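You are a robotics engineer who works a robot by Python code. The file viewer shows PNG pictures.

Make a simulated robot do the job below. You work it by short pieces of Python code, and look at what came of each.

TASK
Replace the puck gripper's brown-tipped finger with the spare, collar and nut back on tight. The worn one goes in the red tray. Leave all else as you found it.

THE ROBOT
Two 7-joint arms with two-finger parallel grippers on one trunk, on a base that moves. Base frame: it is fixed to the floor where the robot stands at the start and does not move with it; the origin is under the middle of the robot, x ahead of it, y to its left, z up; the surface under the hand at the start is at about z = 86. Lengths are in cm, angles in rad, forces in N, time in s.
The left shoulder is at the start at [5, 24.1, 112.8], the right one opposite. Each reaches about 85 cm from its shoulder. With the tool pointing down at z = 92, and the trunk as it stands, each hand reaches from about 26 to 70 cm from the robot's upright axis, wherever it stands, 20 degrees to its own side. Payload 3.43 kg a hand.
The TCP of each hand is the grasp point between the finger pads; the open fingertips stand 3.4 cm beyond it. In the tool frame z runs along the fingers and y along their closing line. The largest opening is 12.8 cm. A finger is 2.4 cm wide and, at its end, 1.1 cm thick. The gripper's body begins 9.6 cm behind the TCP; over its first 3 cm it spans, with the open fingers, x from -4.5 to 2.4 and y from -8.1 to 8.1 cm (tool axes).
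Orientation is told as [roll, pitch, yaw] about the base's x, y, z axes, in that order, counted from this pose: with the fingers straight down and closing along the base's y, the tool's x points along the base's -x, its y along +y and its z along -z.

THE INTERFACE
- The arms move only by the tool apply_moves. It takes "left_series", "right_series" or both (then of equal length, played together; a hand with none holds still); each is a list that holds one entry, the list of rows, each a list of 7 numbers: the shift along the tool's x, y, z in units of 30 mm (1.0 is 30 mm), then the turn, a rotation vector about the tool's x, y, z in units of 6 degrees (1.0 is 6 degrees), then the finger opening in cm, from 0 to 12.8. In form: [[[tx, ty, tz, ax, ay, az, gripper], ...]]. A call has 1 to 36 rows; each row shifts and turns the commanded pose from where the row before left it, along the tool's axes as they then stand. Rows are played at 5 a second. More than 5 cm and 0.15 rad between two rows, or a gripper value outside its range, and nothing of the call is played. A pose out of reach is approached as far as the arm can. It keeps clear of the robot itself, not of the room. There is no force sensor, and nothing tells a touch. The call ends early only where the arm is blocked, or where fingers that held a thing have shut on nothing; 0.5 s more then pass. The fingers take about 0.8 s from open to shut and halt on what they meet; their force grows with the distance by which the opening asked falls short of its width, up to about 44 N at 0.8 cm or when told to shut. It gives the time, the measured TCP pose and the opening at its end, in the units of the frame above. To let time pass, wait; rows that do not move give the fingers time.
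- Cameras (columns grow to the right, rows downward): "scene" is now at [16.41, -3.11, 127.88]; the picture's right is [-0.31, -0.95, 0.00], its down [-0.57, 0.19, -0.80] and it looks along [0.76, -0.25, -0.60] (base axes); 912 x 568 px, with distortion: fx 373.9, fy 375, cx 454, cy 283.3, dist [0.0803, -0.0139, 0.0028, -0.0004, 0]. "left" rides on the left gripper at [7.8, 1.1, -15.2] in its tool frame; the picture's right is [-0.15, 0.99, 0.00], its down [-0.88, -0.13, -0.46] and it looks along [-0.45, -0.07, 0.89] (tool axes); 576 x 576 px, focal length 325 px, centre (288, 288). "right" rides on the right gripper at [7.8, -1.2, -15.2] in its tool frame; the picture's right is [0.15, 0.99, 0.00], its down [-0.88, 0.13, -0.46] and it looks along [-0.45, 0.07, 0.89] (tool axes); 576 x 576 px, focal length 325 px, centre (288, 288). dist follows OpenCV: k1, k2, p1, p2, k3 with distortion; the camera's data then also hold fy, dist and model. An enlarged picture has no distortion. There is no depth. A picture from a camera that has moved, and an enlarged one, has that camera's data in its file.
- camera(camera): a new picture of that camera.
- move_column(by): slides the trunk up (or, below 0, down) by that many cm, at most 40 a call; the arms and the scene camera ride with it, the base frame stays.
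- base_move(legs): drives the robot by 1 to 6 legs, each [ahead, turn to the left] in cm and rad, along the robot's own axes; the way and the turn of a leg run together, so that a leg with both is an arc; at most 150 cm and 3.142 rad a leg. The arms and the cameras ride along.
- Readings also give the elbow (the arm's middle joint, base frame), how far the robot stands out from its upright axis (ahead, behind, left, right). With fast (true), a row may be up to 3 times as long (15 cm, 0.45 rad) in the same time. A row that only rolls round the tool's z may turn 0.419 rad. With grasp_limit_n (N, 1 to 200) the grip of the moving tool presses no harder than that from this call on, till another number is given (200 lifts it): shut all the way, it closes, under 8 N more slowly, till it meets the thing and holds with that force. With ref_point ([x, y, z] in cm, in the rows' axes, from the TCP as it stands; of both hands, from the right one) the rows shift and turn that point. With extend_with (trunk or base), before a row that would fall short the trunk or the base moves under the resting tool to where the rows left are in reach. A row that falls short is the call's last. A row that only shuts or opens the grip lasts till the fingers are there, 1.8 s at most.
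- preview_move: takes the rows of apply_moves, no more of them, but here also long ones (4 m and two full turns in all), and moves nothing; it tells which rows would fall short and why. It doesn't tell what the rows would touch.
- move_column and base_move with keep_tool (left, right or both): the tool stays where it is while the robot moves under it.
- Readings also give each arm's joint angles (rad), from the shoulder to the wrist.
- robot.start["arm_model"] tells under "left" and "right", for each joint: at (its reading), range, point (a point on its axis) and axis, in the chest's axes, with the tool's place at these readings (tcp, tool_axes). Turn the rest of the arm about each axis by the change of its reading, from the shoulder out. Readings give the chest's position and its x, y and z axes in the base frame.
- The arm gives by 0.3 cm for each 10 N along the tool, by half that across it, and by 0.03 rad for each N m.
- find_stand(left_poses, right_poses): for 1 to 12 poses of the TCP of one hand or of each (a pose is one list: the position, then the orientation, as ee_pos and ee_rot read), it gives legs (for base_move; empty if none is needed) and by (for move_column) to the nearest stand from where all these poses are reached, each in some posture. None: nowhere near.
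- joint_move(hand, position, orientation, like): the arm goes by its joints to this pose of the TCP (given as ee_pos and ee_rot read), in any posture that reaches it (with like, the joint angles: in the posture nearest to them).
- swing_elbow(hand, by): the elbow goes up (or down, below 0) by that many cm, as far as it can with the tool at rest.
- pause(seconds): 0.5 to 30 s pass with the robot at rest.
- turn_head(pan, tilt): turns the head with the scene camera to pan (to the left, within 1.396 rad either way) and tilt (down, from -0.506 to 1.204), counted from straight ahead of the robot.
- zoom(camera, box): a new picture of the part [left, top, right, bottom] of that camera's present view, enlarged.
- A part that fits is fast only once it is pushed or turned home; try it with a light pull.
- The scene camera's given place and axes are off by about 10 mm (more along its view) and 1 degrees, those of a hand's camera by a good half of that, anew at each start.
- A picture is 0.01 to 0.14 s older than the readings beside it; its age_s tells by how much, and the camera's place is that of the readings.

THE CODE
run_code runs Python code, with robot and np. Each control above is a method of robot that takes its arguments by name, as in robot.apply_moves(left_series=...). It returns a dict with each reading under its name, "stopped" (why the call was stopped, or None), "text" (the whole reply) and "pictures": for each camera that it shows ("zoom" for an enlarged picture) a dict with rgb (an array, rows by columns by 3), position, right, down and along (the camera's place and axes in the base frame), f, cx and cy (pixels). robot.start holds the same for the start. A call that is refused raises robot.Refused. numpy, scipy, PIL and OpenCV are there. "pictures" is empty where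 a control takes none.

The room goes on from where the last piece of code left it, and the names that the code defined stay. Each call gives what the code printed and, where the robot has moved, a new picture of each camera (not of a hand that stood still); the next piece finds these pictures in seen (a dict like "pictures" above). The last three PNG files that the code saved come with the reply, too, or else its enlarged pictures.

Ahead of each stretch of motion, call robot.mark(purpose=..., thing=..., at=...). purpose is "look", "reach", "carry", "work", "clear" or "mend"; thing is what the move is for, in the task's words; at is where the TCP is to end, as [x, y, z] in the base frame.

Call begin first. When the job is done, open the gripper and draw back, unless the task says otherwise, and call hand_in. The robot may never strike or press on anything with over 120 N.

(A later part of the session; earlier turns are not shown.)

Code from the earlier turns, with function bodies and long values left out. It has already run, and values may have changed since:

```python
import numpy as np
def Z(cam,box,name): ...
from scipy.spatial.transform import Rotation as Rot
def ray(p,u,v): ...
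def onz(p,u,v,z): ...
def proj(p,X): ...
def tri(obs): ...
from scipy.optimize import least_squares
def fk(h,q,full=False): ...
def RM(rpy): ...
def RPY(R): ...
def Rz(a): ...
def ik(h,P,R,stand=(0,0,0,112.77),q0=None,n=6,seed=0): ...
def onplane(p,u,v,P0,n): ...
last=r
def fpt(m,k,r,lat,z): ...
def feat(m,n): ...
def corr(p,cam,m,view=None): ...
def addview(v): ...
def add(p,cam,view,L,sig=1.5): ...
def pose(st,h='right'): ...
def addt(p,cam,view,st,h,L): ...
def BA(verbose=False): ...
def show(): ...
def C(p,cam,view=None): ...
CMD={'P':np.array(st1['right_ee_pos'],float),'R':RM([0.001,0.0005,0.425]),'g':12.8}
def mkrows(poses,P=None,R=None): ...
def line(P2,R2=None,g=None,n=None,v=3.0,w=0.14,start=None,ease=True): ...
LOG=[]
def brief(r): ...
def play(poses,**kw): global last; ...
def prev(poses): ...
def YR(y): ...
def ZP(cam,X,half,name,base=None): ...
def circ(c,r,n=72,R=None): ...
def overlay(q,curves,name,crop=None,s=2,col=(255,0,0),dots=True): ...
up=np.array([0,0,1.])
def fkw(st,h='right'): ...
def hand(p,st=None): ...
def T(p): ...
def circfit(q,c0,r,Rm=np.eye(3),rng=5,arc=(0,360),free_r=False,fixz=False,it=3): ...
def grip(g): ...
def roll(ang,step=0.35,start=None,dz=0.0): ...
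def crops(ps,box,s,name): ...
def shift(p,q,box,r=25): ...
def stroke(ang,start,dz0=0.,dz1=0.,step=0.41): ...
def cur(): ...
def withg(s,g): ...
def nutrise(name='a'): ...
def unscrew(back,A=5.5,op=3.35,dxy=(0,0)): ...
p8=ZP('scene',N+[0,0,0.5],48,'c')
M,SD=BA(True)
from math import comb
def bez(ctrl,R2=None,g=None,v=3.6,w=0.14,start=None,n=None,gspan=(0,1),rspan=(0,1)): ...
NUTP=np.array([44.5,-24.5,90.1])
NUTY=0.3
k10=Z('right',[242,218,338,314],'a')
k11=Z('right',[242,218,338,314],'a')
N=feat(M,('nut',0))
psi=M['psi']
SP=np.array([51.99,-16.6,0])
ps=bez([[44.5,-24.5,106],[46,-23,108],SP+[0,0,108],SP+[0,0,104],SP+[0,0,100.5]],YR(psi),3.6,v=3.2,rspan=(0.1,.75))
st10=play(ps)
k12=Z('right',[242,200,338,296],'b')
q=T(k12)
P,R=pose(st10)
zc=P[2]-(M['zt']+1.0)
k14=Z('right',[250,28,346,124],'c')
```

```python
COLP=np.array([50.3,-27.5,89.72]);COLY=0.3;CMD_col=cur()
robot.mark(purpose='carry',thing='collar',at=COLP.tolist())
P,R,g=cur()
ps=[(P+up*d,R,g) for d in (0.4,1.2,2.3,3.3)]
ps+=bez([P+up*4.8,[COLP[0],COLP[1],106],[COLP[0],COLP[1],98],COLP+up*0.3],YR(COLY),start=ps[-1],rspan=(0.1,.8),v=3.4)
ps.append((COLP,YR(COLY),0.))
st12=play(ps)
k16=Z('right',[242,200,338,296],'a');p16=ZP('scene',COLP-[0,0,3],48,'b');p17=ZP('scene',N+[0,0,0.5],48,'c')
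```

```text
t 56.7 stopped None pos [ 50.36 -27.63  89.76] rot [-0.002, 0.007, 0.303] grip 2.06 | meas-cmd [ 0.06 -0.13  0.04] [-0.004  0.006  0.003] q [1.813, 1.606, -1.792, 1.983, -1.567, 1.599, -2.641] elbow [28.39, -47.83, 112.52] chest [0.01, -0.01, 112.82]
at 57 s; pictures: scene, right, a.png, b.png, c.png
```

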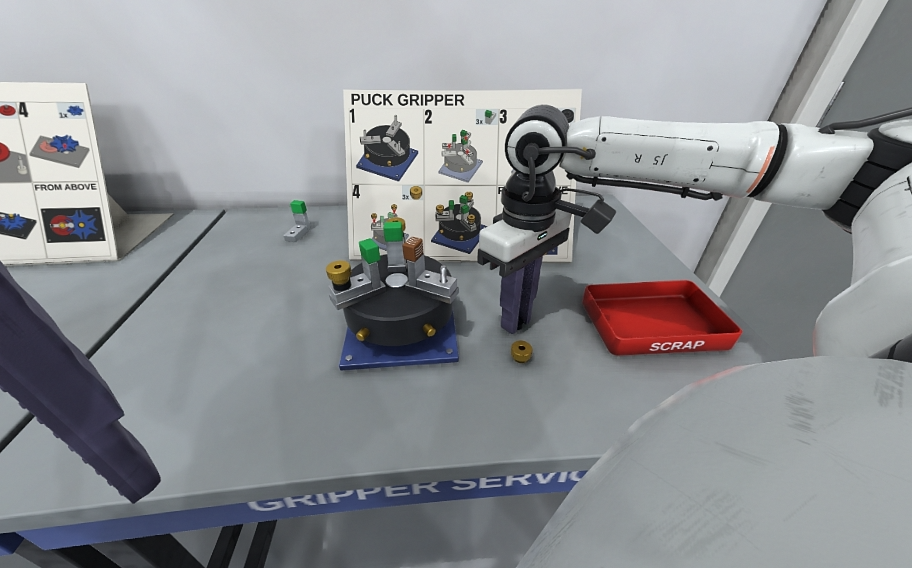

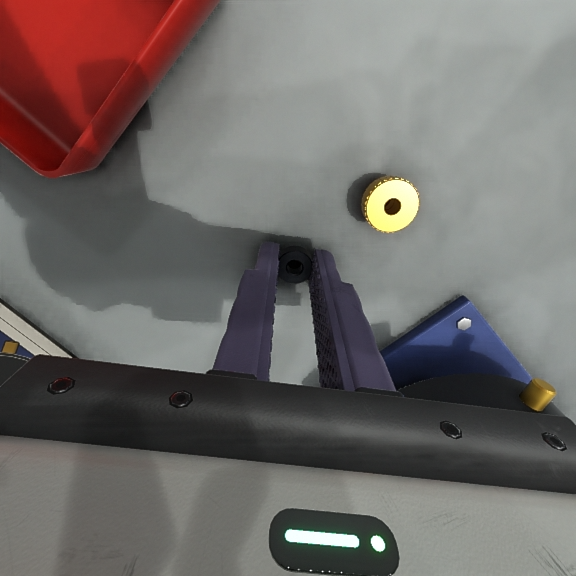

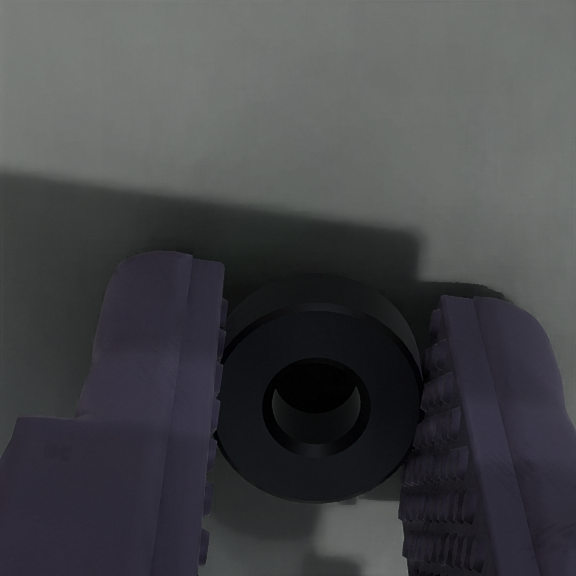

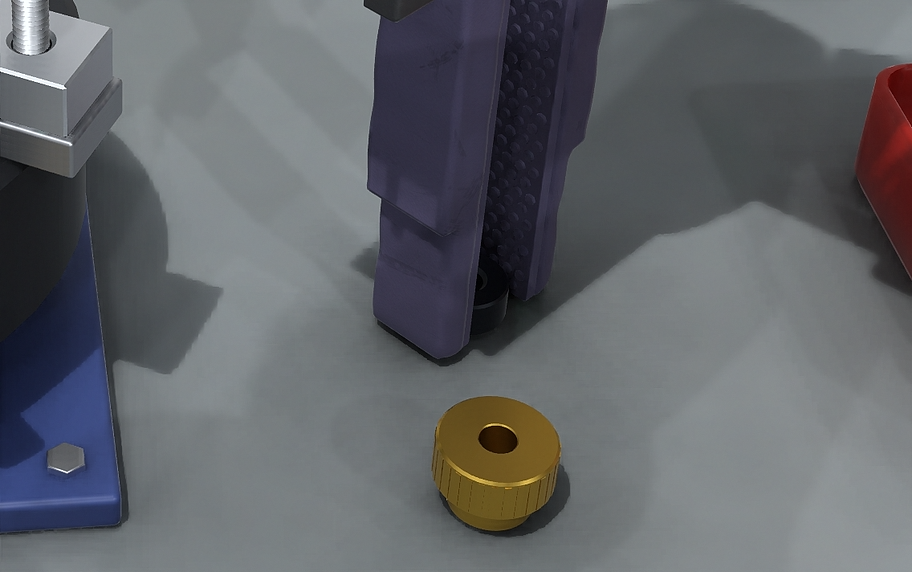

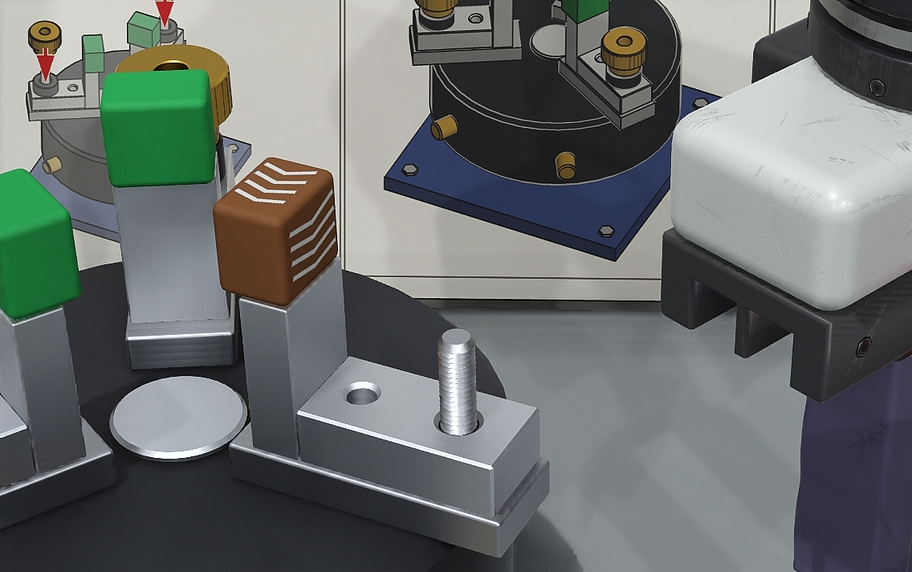

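```python
robot.mark(purpose='clear',thing='collar',at=[50.3,-27.5,96])
st13=play(grip(3.6))
k17=Z('right',[242,200,338,296],'a')
RG=4.7
FG=fpt(M,0,RG,0,0);FG[2]=99.3
robot.mark(purpose='reach',thing='worn brown-tipped finger',at=FG.tolist())
ps=bez([[COLP[0],COLP[1],107],[51,-25,110],[FG[0],FG[1],110],[FG[0],FG[1],108],[FG[0],FG[1],104],FG],YR(psi),4.2,v=3.2,rspan=(0.1,.65),gspan=(0,.1))
for x in ps: print(x[0]-FG)
st14=play(ps)
k18=Z('right',[250,175,346,271],'a');k19=Z('right',[245,240,341,336],'b');p19=ZP('scene',N+[0,0,0.5],48,'c')
```

```text
t 57.5 stopped None pos [ 50.35 -27.63  89.76] rot [-0.002, 0.007, 0.303] grip 3.57 | meas-cmd [ 0.05 -0.13  0.04] [-0.004  0.006  0.003] q [1.813, 1.606, -1.792, 1.983, -1.567, 1.599, -2.641] elbow [28.39, -47.83, 112.52] chest [0.0, -0.01, 112.82]
[ -3.778 -12.616  -9.239]
[ -3.776 -12.61   -8.272]
[ -3.769 -12.583  -6.762]
[ -3.747 -12.506  -4.794]
[ -3.695 -12.328  -2.456]
[ -3.588 -11.961   0.153]
[ -3.381 -11.256   2.9  ]
[-3.007 -9.993  5.555]
[-2.407 -7.985  7.696]
[-1.625 -5.378  8.832]
[-0.814 -2.688  8.657]
[-0.238 -0.784  7.014]
[-0.043 -0.141  4.783]
[-0.005 -0.016  2.818]
[-0.    -0.001  1.308]
[-0.    -0.     0.341]
[0. 0. 0.]
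t 61.4 stopped None pos [ 53.93 -14.85  99.26] rot [0.003, 0.001, 0.691] grip 4.18 | meas-cmd [-0.148  0.033 -0.04 ] [0.002 0.003 0.004] q [1.932, 1.171, -1.7, 1.799, -1.382, 1.737, -2.772] elbow [38.19, -39.68, 117.27] chest [-0.01, 0.0, 112.81]
at 61 s; pictures: scene, right, a.png, b.png, c.png
```

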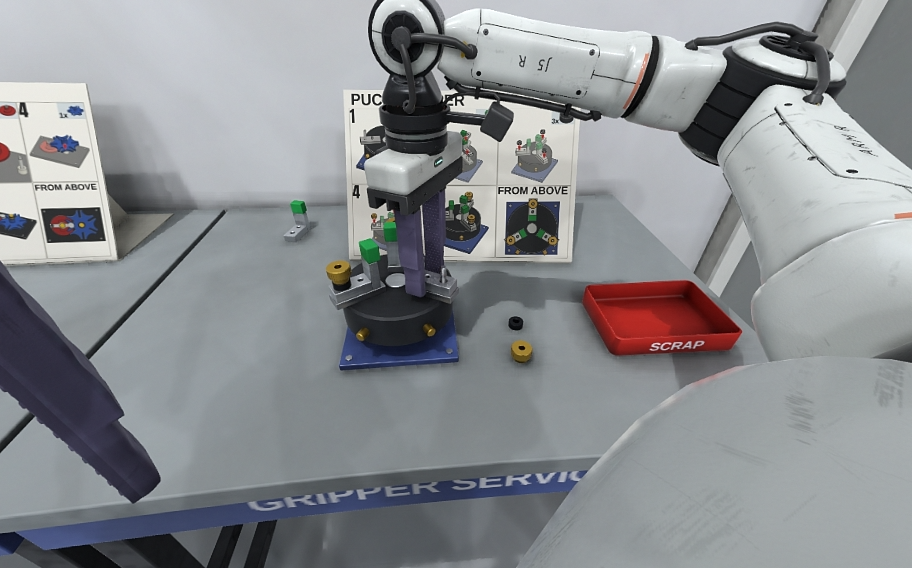

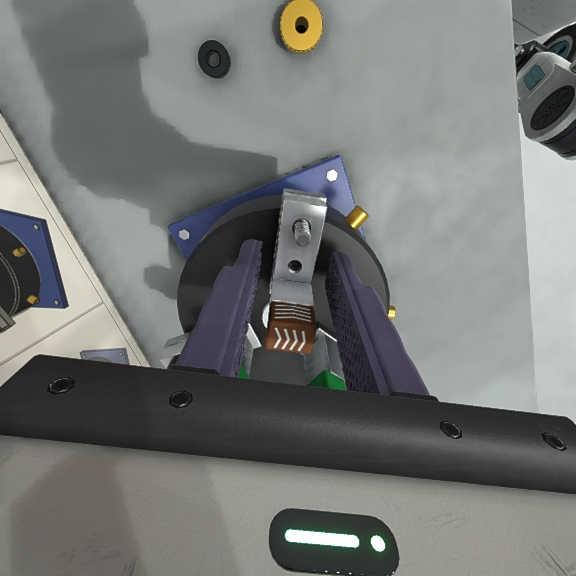

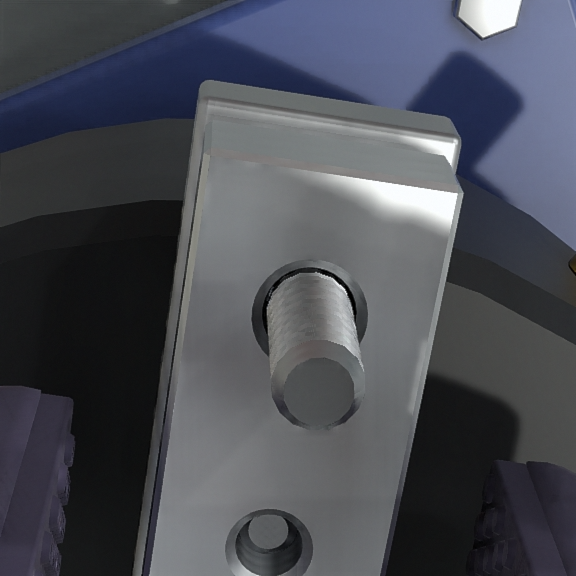

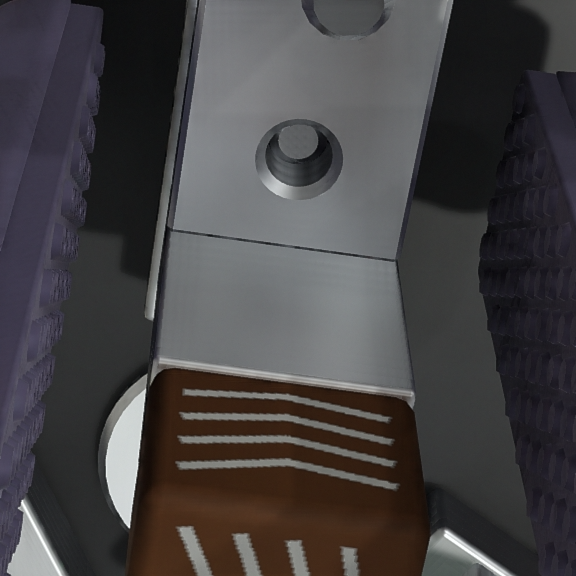

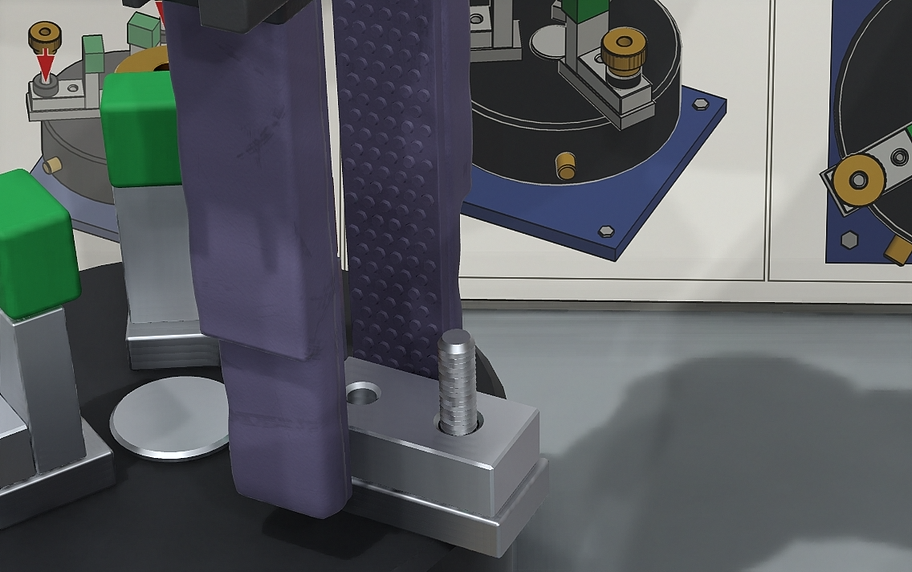

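```python
P,R=pose(st14);zb=P[2]-M['zt']
q=T(k18);H1=circfit(q,onz(q,310,314,zb),0.58,rng=3,arc=(-110,110),fixz=True,free_r=True);print('hole',H1)
print('stud',circfit(q,onz(q,318,393,P[2]-99.11),0.3,rng=3,fixz=True,free_r=True))
print('end',onz(q,204,152,zb),onz(q,462,191,zb))
q=T(k19);H2=circfit(q,onz(q,299,159,zb),0.44,rng=3,fixz=True,free_r=True);print('pin hole',H2)
print('knee',onz(q,168,229,zb),onz(q,402,261,zb))
d=H1[0]-H2[0];print(np.arctan2(d[1],d[0]),np.linalg.norm(d))
q=C(seen['scene'],'scene')
print('tray bottom',[onz(q,u,v,86.1) for u,v in [(611,355),(733,350)]])
for z in (88.5,89.5): print('rim',[onz(q,u,v,z) for u,v in [(584,284),(691,280),(742,330),(613,339)]])
t1=Z('scene',[570,260,760,380],'a')
```

```text
hole (array([ 2.639, -0.013,  2.426]), 0.5458674486753562, 0.2136448713156752)
stud (array([ 2.656, -0.011,  0.15 ]), 0.29776534721646425, 0.24912626039833347)
end [ 4.005 -1.214  2.426] [4.003 1.17  2.426]
pin hole (array([ 0.224, -0.023,  2.426]), 0.43854257090833276, 0.18604497326466302)
knee [-0.725 -1.222  2.426] [-0.728  1.192  2.426]
0.003968633260524783 2.4148319911163383
tray bottom [array([ 39.672, -36.204,  86.1  ]), array([ 33.685, -51.77 ,  86.1  ])]
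rim [array([ 51.69 , -41.288,  88.5  ]), array([ 45.307, -57.285,  88.5  ]), array([ 34.56 , -53.278,  88.5  ]), array([ 40.317, -36.435,  88.5  ])]
rim [array([ 50.734, -40.218,  89.5  ]), array([ 44.523, -55.786,  89.5  ]), array([ 34.064, -51.886,  89.5  ]), array([ 39.667, -35.497,  89.5  ])]
at 61 s; pictures: a.png
```

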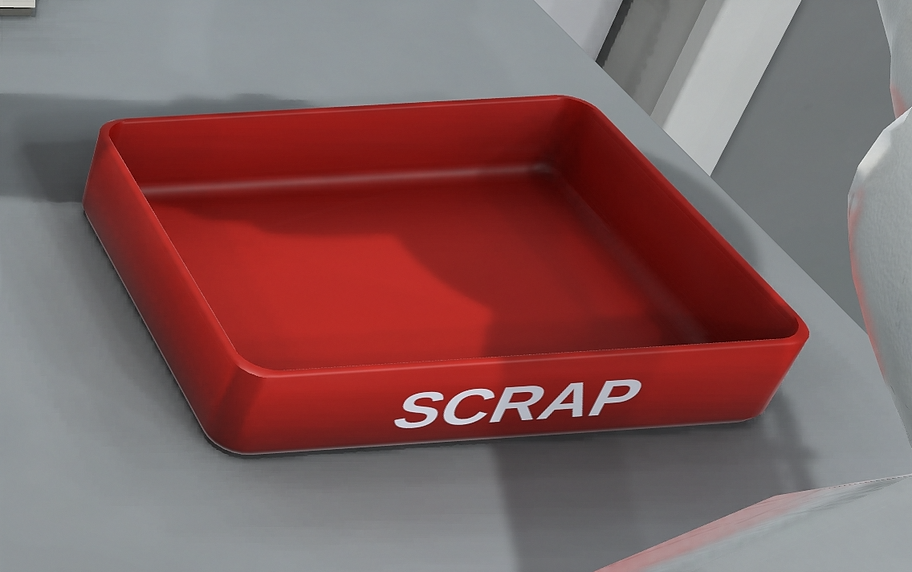

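```python
CMD_fin=cur()
st15=play(grip(0.0))
k20=Z('right',[250,185,346,281],'a')
TRP=np.array([43.6,-45.6,90.25])
robot.mark(purpose='carry',thing='worn brown-tipped finger',at=TRP.tolist())
P,R,g=cur()
st=play([(P+up*d,R,g) for d in (0.25,0.6,1.0)])
assert st['right_ee_pos'][2]-st15['right_ee_pos'][2]>0.7
st16=play([(P+up*d,R,g) for d in (1.5,2.3,3.2,4.1,4.8,5.1)])
k21=Z('right',[250,185,346,281],'b');p21=ZP('scene',N+[0,0,0.5],48,'c')
```

```text
t 62.3 stopped None pos [ 53.93 -14.85  99.25] rot [0.003, 0.001, 0.691] grip 2.39 | meas-cmd [-0.148  0.033 -0.05 ] [0.002 0.003 0.004] q [1.932, 1.171, -1.698, 1.799, -1.384, 1.738, -2.772] elbow [38.19, -39.68, 117.27] chest [0.0, -0.01, 112.81]
t 63.3 stopped None pos [ 54.12 -14.83 100.33] rot [0.005, 0.001, 0.691] grip 2.39 | meas-cmd [0.042 0.053 0.03 ] [0.003 0.004 0.004] q [1.946, 1.162, -1.684, 1.785, -1.372, 1.761, -2.772] elbow [37.81, -39.27, 117.84] chest [0.01, -0.01, 112.81]
t 64.9 stopped None pos [ 54.   -14.97 104.36] rot [0.005, 0.001, 0.691] grip 2.39 | meas-cmd [-0.078 -0.087 -0.04 ] [0.003 0.004 0.004] q [2.002, 1.131, -1.635, 1.73, -1.328, 1.861, -2.777] elbow [38.16, -39.0, 118.94] chest [0.0, -0.01, 112.81]
at 65 s; pictures: scene, right, a.png, b.png, c.png
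```

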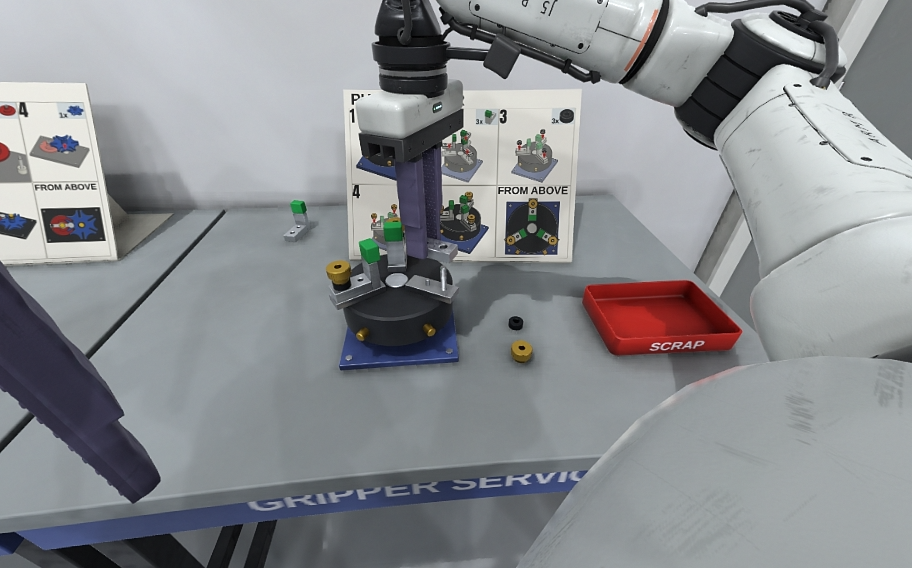

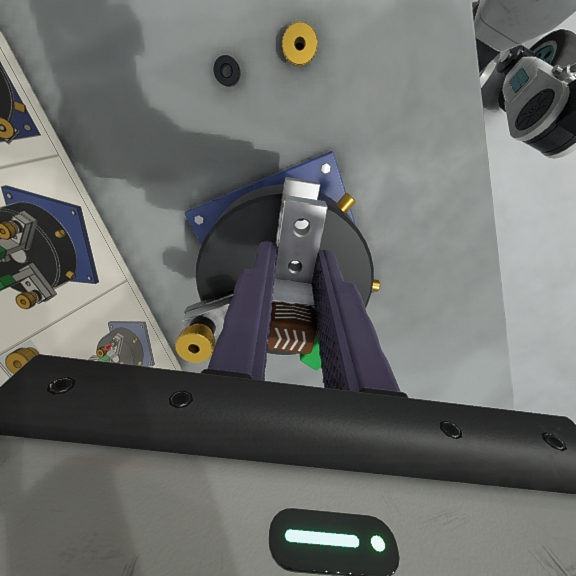

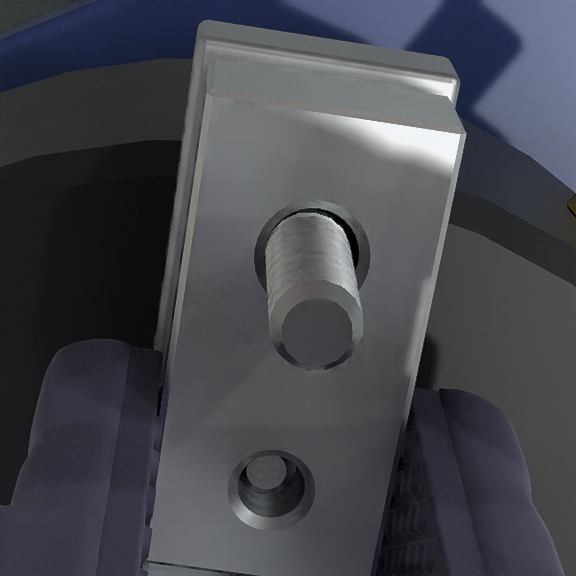

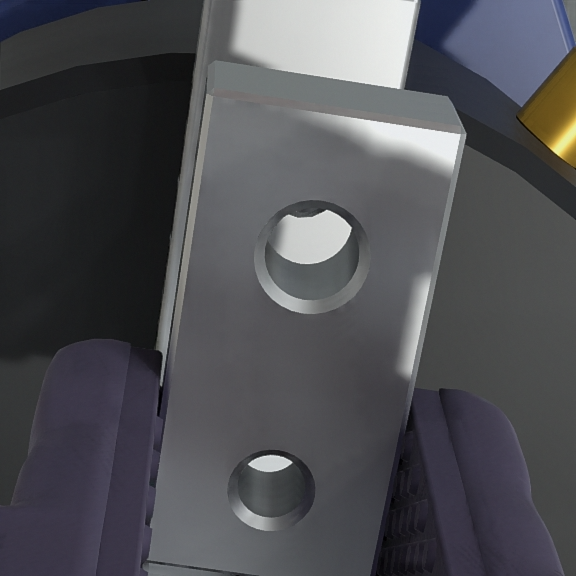

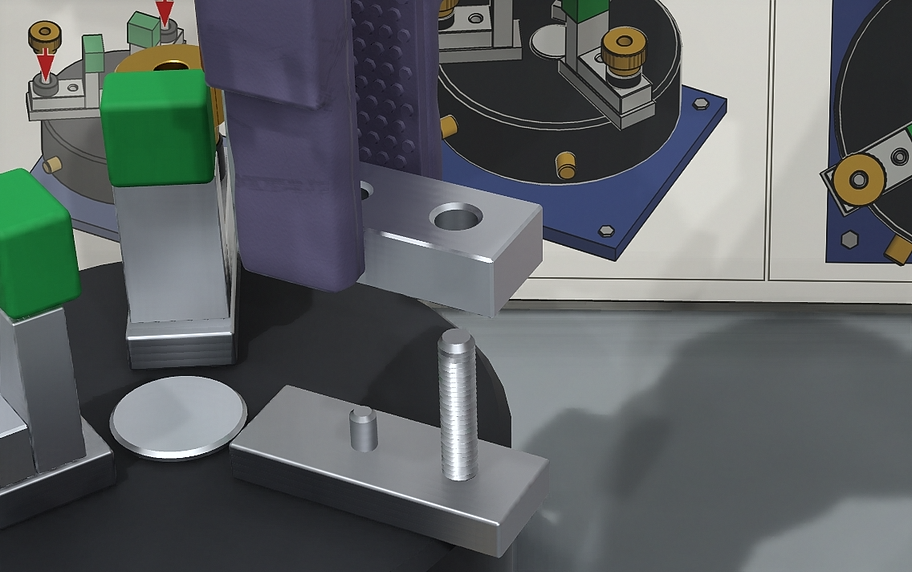

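```python
ps=bez([[47,-36,105],[TRP[0],TRP[1],103],[TRP[0],TRP[1],97],TRP+up*0.4],YR(-0.35),rspan=(0.1,.8),v=4.2)
ps.append((TRP,YR(-0.35),0.))
prev(ps)
st17=play(ps)
k22=Z('right',[250,185,346,281],'a');p22=ZP('scene',TRP-[0,0,2],60,'b')
```

```text
right hand would fall short: row 7, 8, 9, 10, 11 (row 7: joint 6 at its end (1 is at the shoulder); short by 3.5 cm and 0.087 rad; another posture of the arm reaches the last pose; with extend_with the robot looks for a place from which the rows are in reach)
t 68.7 stopped None pos [ 49.28 -29.29 104.23] rot [0.003, -0.001, 0.221] grip 2.39 | meas-cmd [ 5.68 16.31 13.98] [ 0.003 -0.001  0.571] q [2.164, 1.555, -1.677, 1.89, -1.395, 2.028, -2.559] elbow [29.25, -47.13, 114.33] chest [-0.11, 0.02, 112.84]
at 69 s; pictures: scene, right, a.png, b.png
```

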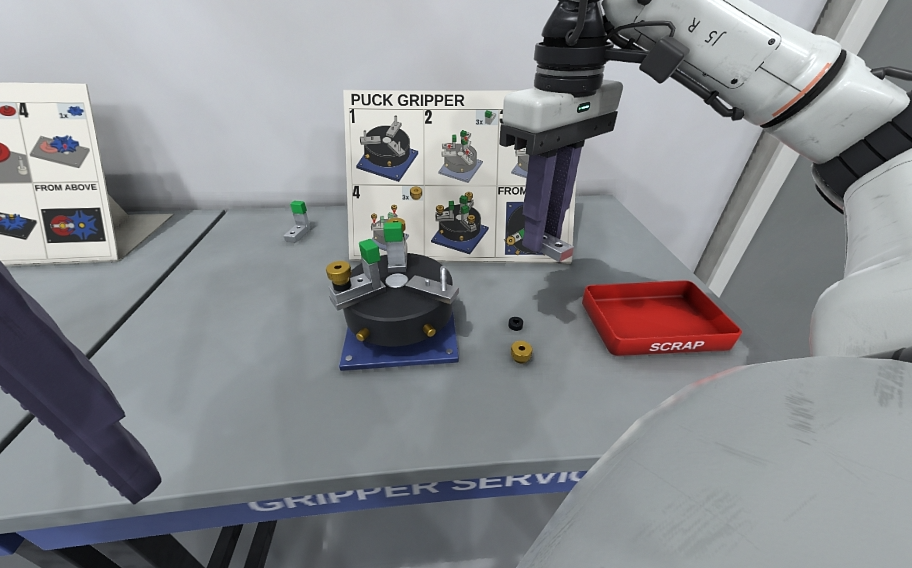

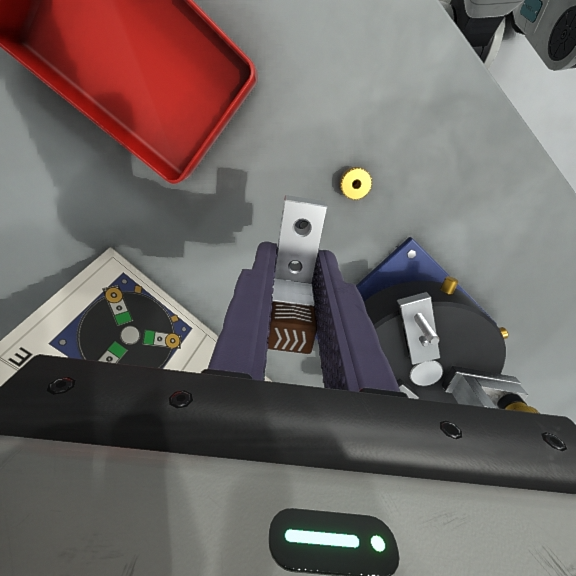

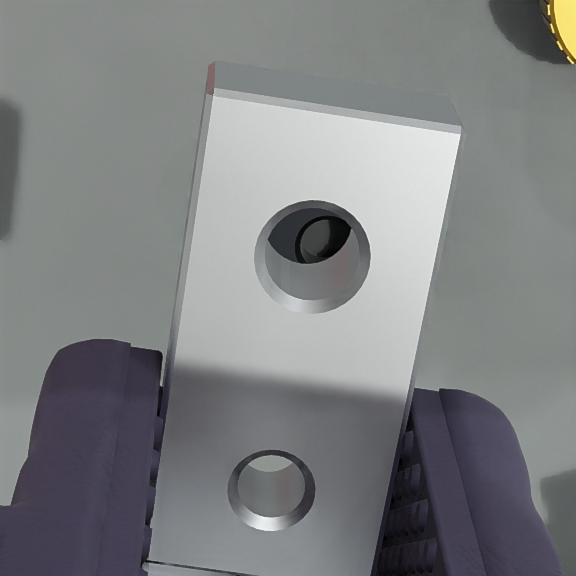

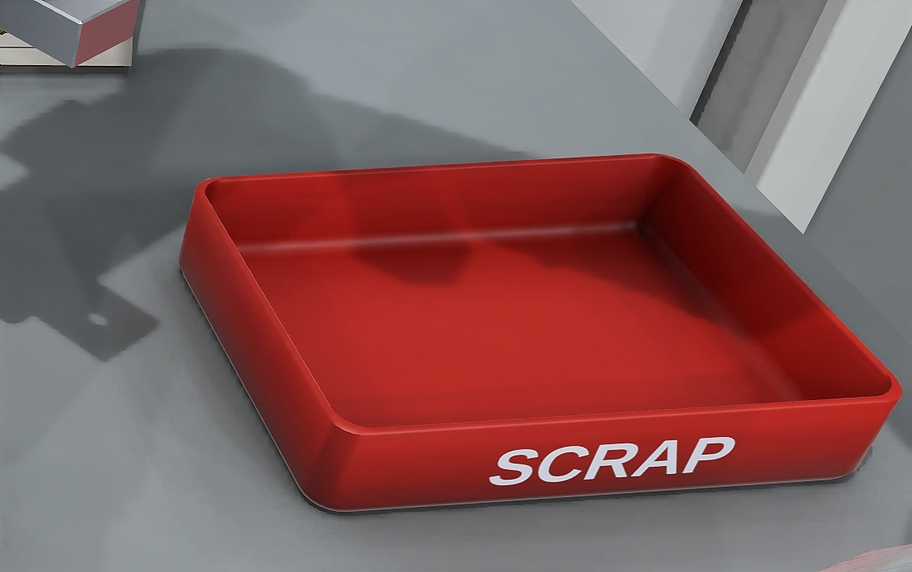

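```python
print(st17['text'])
for x in ps[3:8]: print(x[0],RPY(x[1]))
def sync(st=None):
    st=st or last;CMD['P'],CMD['R']=pose(st)
def prev(poses):
    t=robot.preview_move(right_series=[mkrows(poses)])['text'];print(t);return 'every row is in reach' in t
def play(poses,check=True,**kw):
    global last
    if check:
        t=robot.preview_move(right_series=[mkrows(poses)])['text']
        if 'every row is in reach' not in t: raise RuntimeError('not played: '+t)
    r=robot.apply_moves(right_series=[mkrows(poses)],**kw);last=r
    CMD['P'],CMD['R'],CMD['g']=poses[-1]
    LOG.append((CMD['P'].copy(),CMD['R'].copy(),*pose(r),r['right_grip_width']))
    brief(r)
    if r['stopped'] or np.linalg.norm(pose(r)[0]-CMD['P'])>1.5: print(r['text']);raise RuntimeError('stopped or short')
    return r
sync()
for TRP,yaw in (([44.8,-43.2,90.25],-0.35),([44.8,-43.2,90.25],-0.7)):
    TRP=np.array(TRP)
    ps=bez([[48.5,-31,97],[TRP[0],TRP[1],97],[TRP[0],TRP[1],96],TRP+up*0.4],YR(yaw),rspan=(0.0,.8),v=3.6);ps.append((TRP,YR(yaw),0.))
    prev(ps)
for x in ps: print(x[0])
```

```text
time_s: 68.7
left_ee_pos: [27.24, 13.71, 111.7]
left_ee_rot: [-0.002, 0.0, 0.426]
left_grip_width: 12.82
left_joint angles: [2.128, 0.278, -1.391, 1.806, -0.963, 1.738, -1.51]
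left_elbow: [15.25, 40.5, 129.04]
right_ee_pos: [49.28, -29.29, 104.23]
right_ee_rot: [0.003, -0.001, 0.221]
right_grip_width: 2.39
right_joint angles: [2.164, 1.555, -1.677, 1.89, -1.395, 2.028, -2.559]
right_elbow: [29.25, -47.13, 114.33]
right hand out of reach, approached as far as the arm can: row 7 (row 7: joint 1, 6 at its end (1 is at the shoulder); short by 3.2 cm and 0.07 rad)
right joints allow a turn about the tool's z of: [0.0, 0.0]
trunk travel left (down, up): [-30.0, 10.1]
robot x, y, heading: [-0.03, 0.31, 0.429]
stands out: [37.5, 28.0, 36.2, 60.7]
chest position: [-0.11, 0.02, 112.84]
chest axes: [[0.9105, 0.4135, -0.0001], [-0.4135, 0.9105, 0.0001], [0.0001, 0.0, 1.0]]
head pan, tilt: [-0.848, 0.642]
[ 51.806 -21.641 104.488] [0.   0.   0.44]
[ 50.715 -24.869 104.433] [0.    0.    0.342]
[ 49.506 -28.435 104.265] [0.    0.    0.243]
[ 48.226 -32.194 103.913] [0.    0.    0.144]
[ 46.929 -35.984 103.268] [0.    0.    0.045]
right hand would fall short: row 1, 2 (row 1: joint 6 at its end (1 is at the shoulder); short by 0.6 cm and 0.07 rad; another posture of the arm reaches the last pose; with extend_with the robot looks for a place from which the rows are in reach)
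right hand would fall short: row 1, 2 (row 1: joint 6 at its end (1 is at the shoulder); short by 0.6 cm and 0.122 rad; another posture of the arm reaches the last pose; with extend_with the robot looks for a place from which the rows are in reach)
[ 49.209 -29.457 103.653]
[ 48.938 -30.176 102.206]
[ 48.393 -31.77  100.479]
[ 47.618 -34.151  98.948]
[ 46.728 -36.961  97.707]
[ 45.838 -39.819  96.579]
[ 45.102 -42.21   95.074]
[ 44.825 -43.119  92.895]
[ 44.8   -43.199  91.255]
[ 44.8  -43.2   90.65]
[ 44.8  -43.2   90.25]
at 69 s; pictures: scene
```

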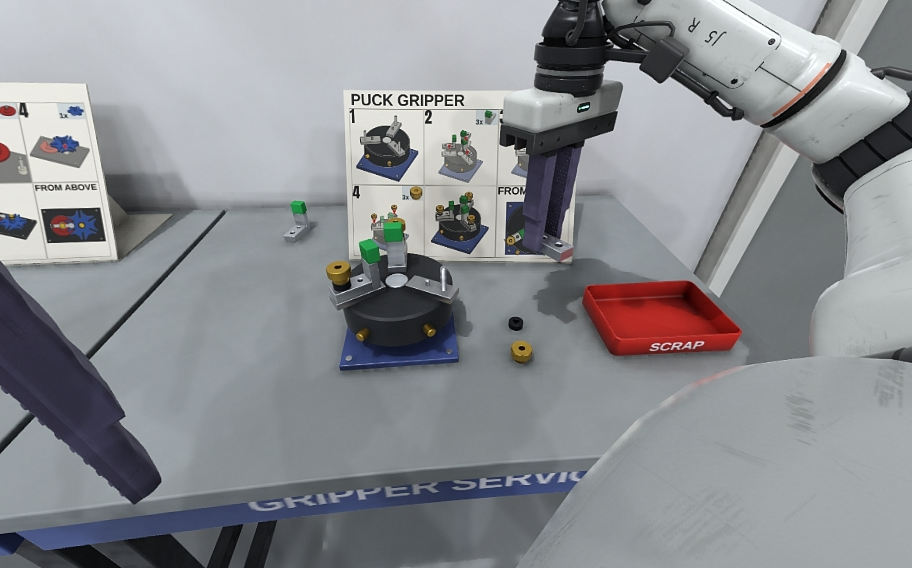

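```python
q=C(hand(robot.camera(camera='right')['pictures']['right'],last),'right');qs=C(p22,'scene')
print(tri([(q,176,181),(qs,200,181)]),tri([(q,255,76),(qs,340,426)]))
TRP=np.array([44.8,-43.4,90.25]);P,R,g=cur()
ps=[(P-up*1.5,R,g),(P+[-.1,-.2,-3.3],R,g)]
ps+=bez([[48.5,-31,97],[TRP[0],TRP[1],97],[TRP[0],TRP[1],96],TRP+up*0.4],YR(-0.35),rspan=(0.0,.75),v=3.6,start=ps[-1]);ps.append((TRP,YR(-0.35),0.))
robot.mark(purpose='carry',thing='worn brown-tipped finger',at=TRP.tolist())
st17=play(ps)
k22=Z('right',[250,185,346,281],'a');p22=ZP('scene',TRP-[0,0,2],60,'b')
```

```text
(array([ 49.992, -40.113,  89.698]), [0.081, 0.081]) (array([ 39.835, -36.208,  89.36 ]), [0.109, 0.109])
t 71.5 stopped None pos [ 44.76 -43.41  90.3 ] rot [-0.005, 0.002, -0.35] grip 2.39 | meas-cmd [-0.04 -0.01  0.05] [-0.004  0.004  0.   ] q [1.696, 2.021, -1.611, 1.916, -1.6, 1.662, -2.47] elbow [16.06, -50.89, 110.89] chest [-0.04, 0.03, 112.84]
at 71 s; pictures: scene, right, a.png, b.png
```

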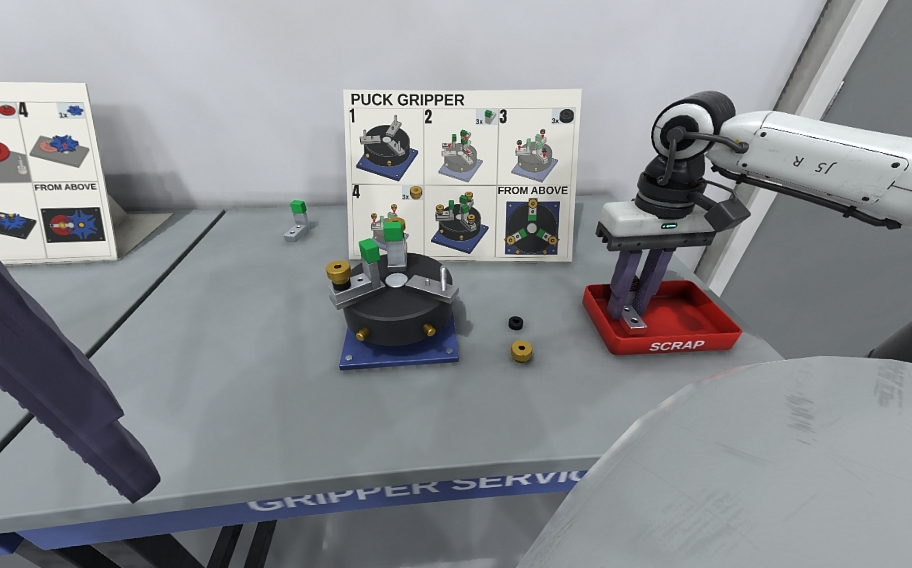

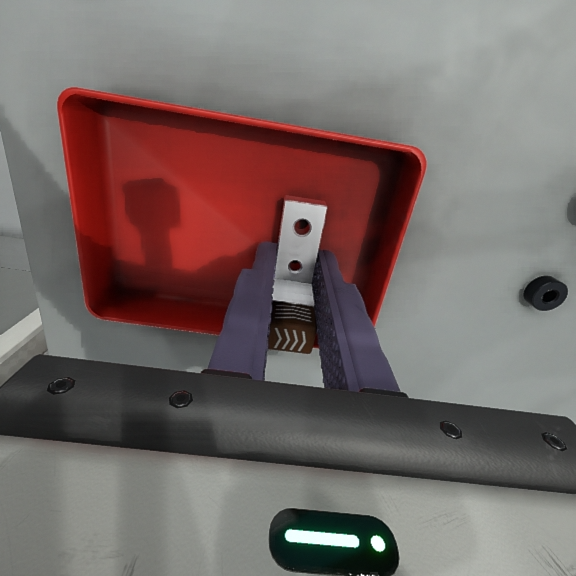

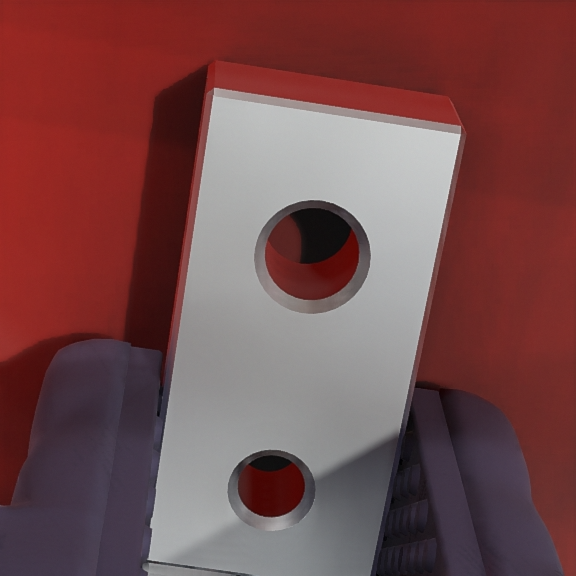

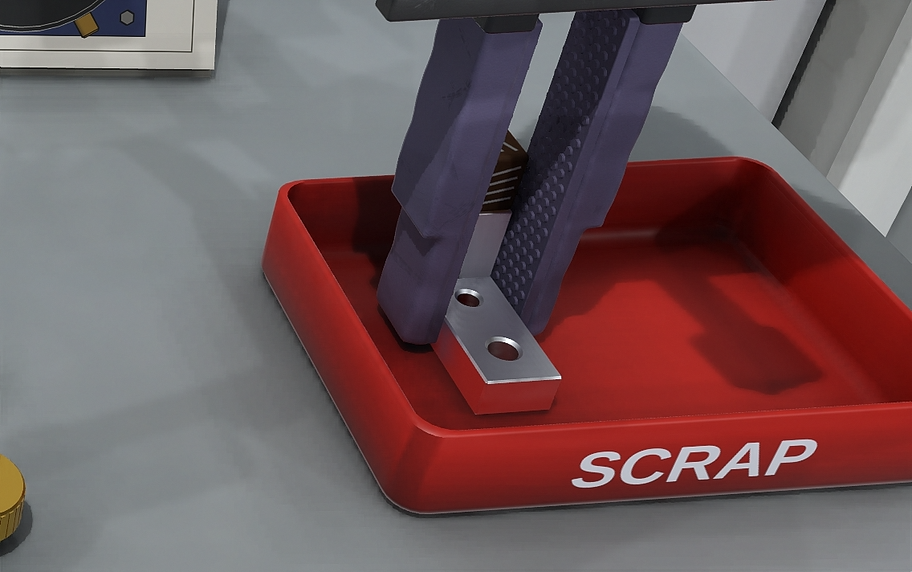

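```python
c1=Z('scene',[250,75,402,170],'a');c2=Z('scene',[250,180,402,275],'b');c3=Z('scene',[330,80,630,268],'c')
```

```text
at 71 s; pictures: a.png, b.png, c.png
```

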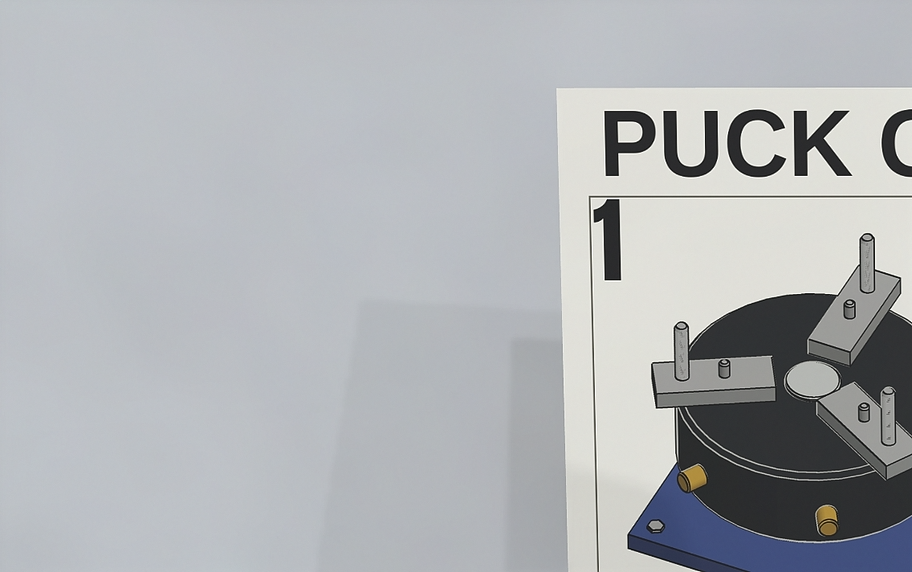

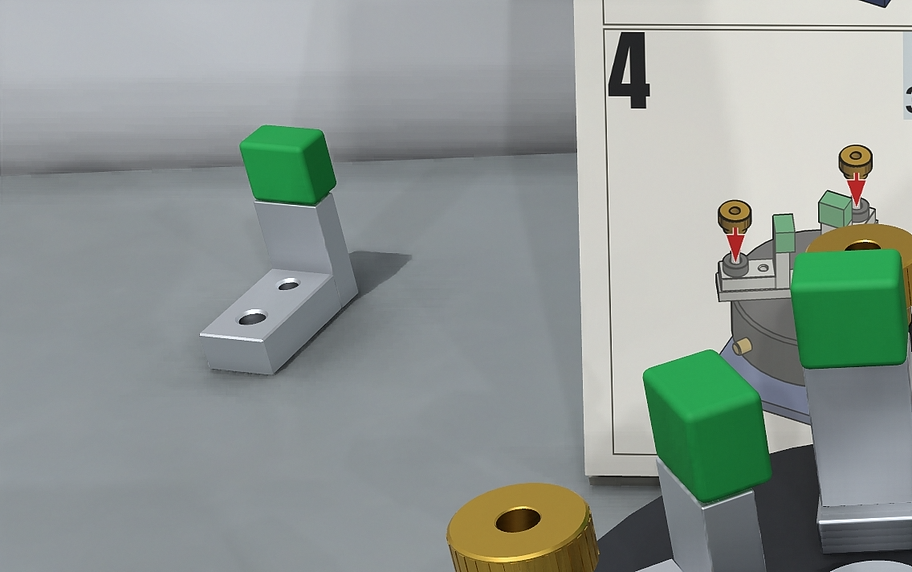

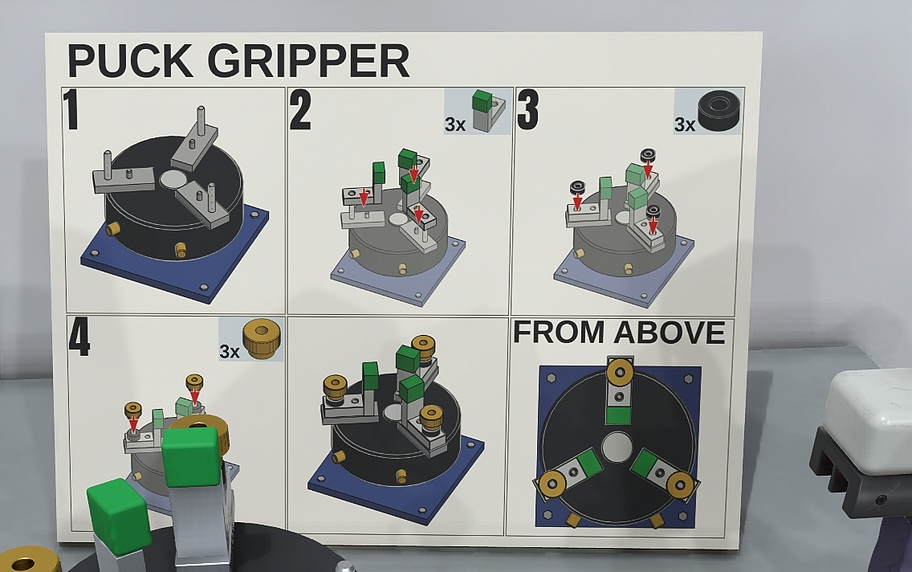

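```python
q1,q2,q3=[C(c,'scene') for c in (c1,c2,c3)]
BL=onz(q2,585,475,86.5);BRc=onz(q3,739,549,86.5);e=(BRc-BL)/np.linalg.norm(BRc-BL);nb=np.array([-e[1],e[0],0])
def rs(x):
    d=nb*x[0]+up*x[1];return np.r_[proj(q1,BL+d)-[557,88],proj(q3,BRc+d)-[763,31]]
s=least_squares(rs,[8,28]);TL=BL+nb*s.x[0]+up*s.x[1];TRc=TL+BRc-BL;print('card',BL,BRc,TL,TRc,s.fun)
# spare: x along from the foot's end to the upright, y to its left, z from its underside
SPF=dict(etl=(0,1.2,1.4),etr=(0,-1.2,1.4),ebl=(0,1.2,0),ebr=(0,-1.2,0),hole=(1.365,0,1.4),pin=(3.78,0,1.4),kl=(4.73,1.2,1.4),kr=(4.73,-1.2,1.4),ibr=(5.93,-1.2,0),utl=(4.73,1.2,4.03),utr=(4.73,-1.2,4.03))
ob=dict(etl=(200,335),etr=(263,340),ebl=(210,369),ebr=(273,375),hole=(252,317.5),pin=(288,284),kl=(273,269),kr=(333,275),ibr=(358,294),utl=(254,201),utr=(317,207))
def rs(x): return np.concatenate([proj(q2,np.array([x[0],x[1],86.08])+Rz(x[2])@SPF[k])-v for k,v in ob.items()])
s=least_squares(rs,[91.3,.6,-.64]);print(s.x,s.fun.round(1));SPY=s.x[2];SG=np.array([s.x[0],s.x[1],89.91])+Rz(SPY)@[4.0,0,0];print('grasp',SG)
print('wall foot',onz(q2,0,178,86),onz(q2,575,152,86))
def dcard(X):
    u=np.clip((X-BL)@e,0,np.linalg.norm(BRc-BL));d=(TL-BL);v=np.clip((X-BL)@d/(d@d),0,1);return np.linalg.norm(X-BL-u*e-v*d)
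qn=np.array(last['right_joint angles'])
for L_,tn in [(22,0.3),(24,0.4),(26,0.5),(28,0.6),(30,0.6),(32,0.7),(34,0.8)]:
    ch=L_*np.sin(tn/2)/(tn/2);a=0.429+tn/2;s=(ch*np.cos(a),ch*np.sin(a),0.429+tn,112.8)
    q,er,mg=ik('right',SG,YR(SPY),s,q0=[1.6,1,-1.6,.8,-1.57,1.57,-2],n=1)
    pts=fk('right',q,True)[2]@Rz(s[2]).T+[s[0],s[1],s[3]]
    print(L_,tn,np.array(s),'edge',round(36.2-s[0]*.9375+s[1]*.348,1),q,round(er,2),'elbow',pts[3],'card',round(min(dcard(pts[3]+(pts[5]-pts[3])*t) for t in np.linspace(0,1,20)),1))
```

```text
card [78.953 -8.587 86.5  ] [ 60.006 -46.076  86.5  ] [ 92.418 -15.392 112.443] [ 73.471 -52.881 112.443] [ 0.091 -0.288  0.194  0.567]
[91.064  0.533 -0.64 ] [-1.4 -1.2  0.1  0.6 -0.1  0.6  0.8  1.5  0.3  0.1  1.   0.1 -0.9 -0.7
  1.  -0.5  2.1 -0.7 -1.4 -0.1 -1.3 -0.2]
grasp [94.273 -1.855 89.91 ]
wall foot [111.24    7.517  86.   ] [103.632 -13.569  86.   ]
22 0.3 [ 18.345  11.993   0.729 112.8  ] edge 23.2 [ 1.725  1.173 -1.804  0.945 -1.469  1.532 -2.01 ] 0.0 elbow [ 66.905 -14.275 114.465] card 11.1
24 0.4 [ 19.278  14.026   0.829 112.8  ] edge 23.0 [ 1.727  1.434 -1.736  1.111 -1.547  1.572 -1.998] 0.0 elbow [ 67.041 -14.606 113.443] card 10.9
26 0.5 [ 20.023  16.159   0.929 112.8  ] edge 23.1 [ 1.446  1.667 -1.441  1.207 -1.562  1.581 -2.033] 0.0 elbow [ 66.614 -13.647 113.189] card 11.1
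28 0.6 [ 20.572  18.373   1.029 112.8  ] edge 23.3 [ 1.476  1.876 -1.497  1.245 -1.539  1.564 -2.104] 0.0 elbow [ 65.848 -11.66  113.649] card 11.7
30 0.6 [ 22.041  19.685   1.029 112.8  ] edge 22.4 [ 1.62   1.939 -1.57   1.311 -1.6    1.612 -2.102] 0.0 elbow [ 65.888 -11.71  112.348] card 11.5
32 0.7 [ 22.31   22.026   1.129 112.8  ] edge 22.9 [ 1.156  2.128 -1.493  1.28  -1.279  1.372 -2.243] 0.0 elbow [ 65.247  -7.581 118.879] card 12.8
34 0.8 [ 22.363  24.404   1.229 112.8  ] edge 23.7 [ 1.27   2.262 -1.605  1.191 -1.291  1.398 -2.371] 0.0 elbow [ 64.628  -3.815 118.141] card 13.3
at 71 s; pictures: none, as the robot has not moved
```

```python
P,R,g=cur();W1=np.array([55.5,-18,108.])
ps=[(P,R,3.8)]
ps+=[(P+up*d,R,3.8) for d in (0.7,2.4,4.8)]
def spline(way,R2,g,start,v=4.0,rspan=(0,1),v0=0.5,v1=0.3):
    from scipy.interpolate import CubicSpline
    P,R,g0=start;pts=np.array([P]+[np.array(w,float) for w in way]);t=np.r_[0,np.cumsum(np.linalg.norm(np.diff(pts,axis=0),axis=1))]
    from scipy.interpolate import PchipInterpolator
    X=PchipInterpolator(t,pts)(np.linspace(0,t[-1],600));s=np.r_[0,np.cumsum(np.linalg.norm(np.diff(X,axis=0),axis=1))]
    rv=Rot.from_matrix(R.T@R2).as_rotvec();n=max(2,int(np.ceil(np.linalg.norm(rv)/0.14/(rspan[1]-rspan[0]))))
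    while True:
        i=np.arange(n);w=np.minimum(v,np.minimum(v0+1.1*i,v1+0.8*(n-1-i)))
        if w.sum()>=s[-1]: break
        n+=1
    e=np.cumsum(w)/w.sum()*s[-1]
    return [(np.array([np.interp(e[i],s,X[:,j]) for j in range(3)]),R@Rot.from_rotvec(rv*float(np.clip(((i+1)/n-rspan[0])/(rspan[1]-rspan[0]),0,1))).as_matrix(),g0+(g-g0)*min(1,2*(i+1)/n)) for i in range(n)]
ps+=spline([P+[0.2,0.1,7.3],[49,-37,99.5],[53.5,-26,103.5],W1],YR(-0.35),3.8,ps[-1],v0=2.5,v1=0.8)
for x in ps: print(x[0])
ok=prev(ps)
if ok:
    robot.mark(purpose='clear',thing='worn brown-tipped finger',at=W1.tolist())
    st18=play(ps)
    p23=ZP('scene',TRP-[0,0,2],60,'b')
```

```text
[ 44.8  -43.4   90.25]
[ 44.8  -43.4   90.95]
[ 44.8  -43.4   92.65]
[ 44.8  -43.4   95.05]
[ 44.969 -43.317  97.411]
[ 46.709 -40.892  98.69 ]
[ 48.636 -37.683  99.306]
[ 50.254 -34.416 100.353]
[ 51.69  -31.092 101.487]
[ 52.937 -27.741 102.757]
[ 53.972 -24.412 104.253]
[ 54.674 -21.812 105.653]
[ 55.124 -19.895 106.796]
[ 55.383 -18.63  107.593]
[ 55.5 -18.  108. ]
every row is in reach
t 75.3 stopped None pos [ 55.62 -17.93 107.84] rot [-0.005, 0.004, -0.352] grip 3.87 | meas-cmd [ 0.12  0.07 -0.16] [-0.003  0.005 -0.002] q [1.932, 1.129, -1.449, 1.611, -1.384, 2.016, -1.831] elbow [38.35, -38.76, 118.25] chest [-0.05, 0.04, 112.86]
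at 75 s; pictures: scene, right, b.png
```

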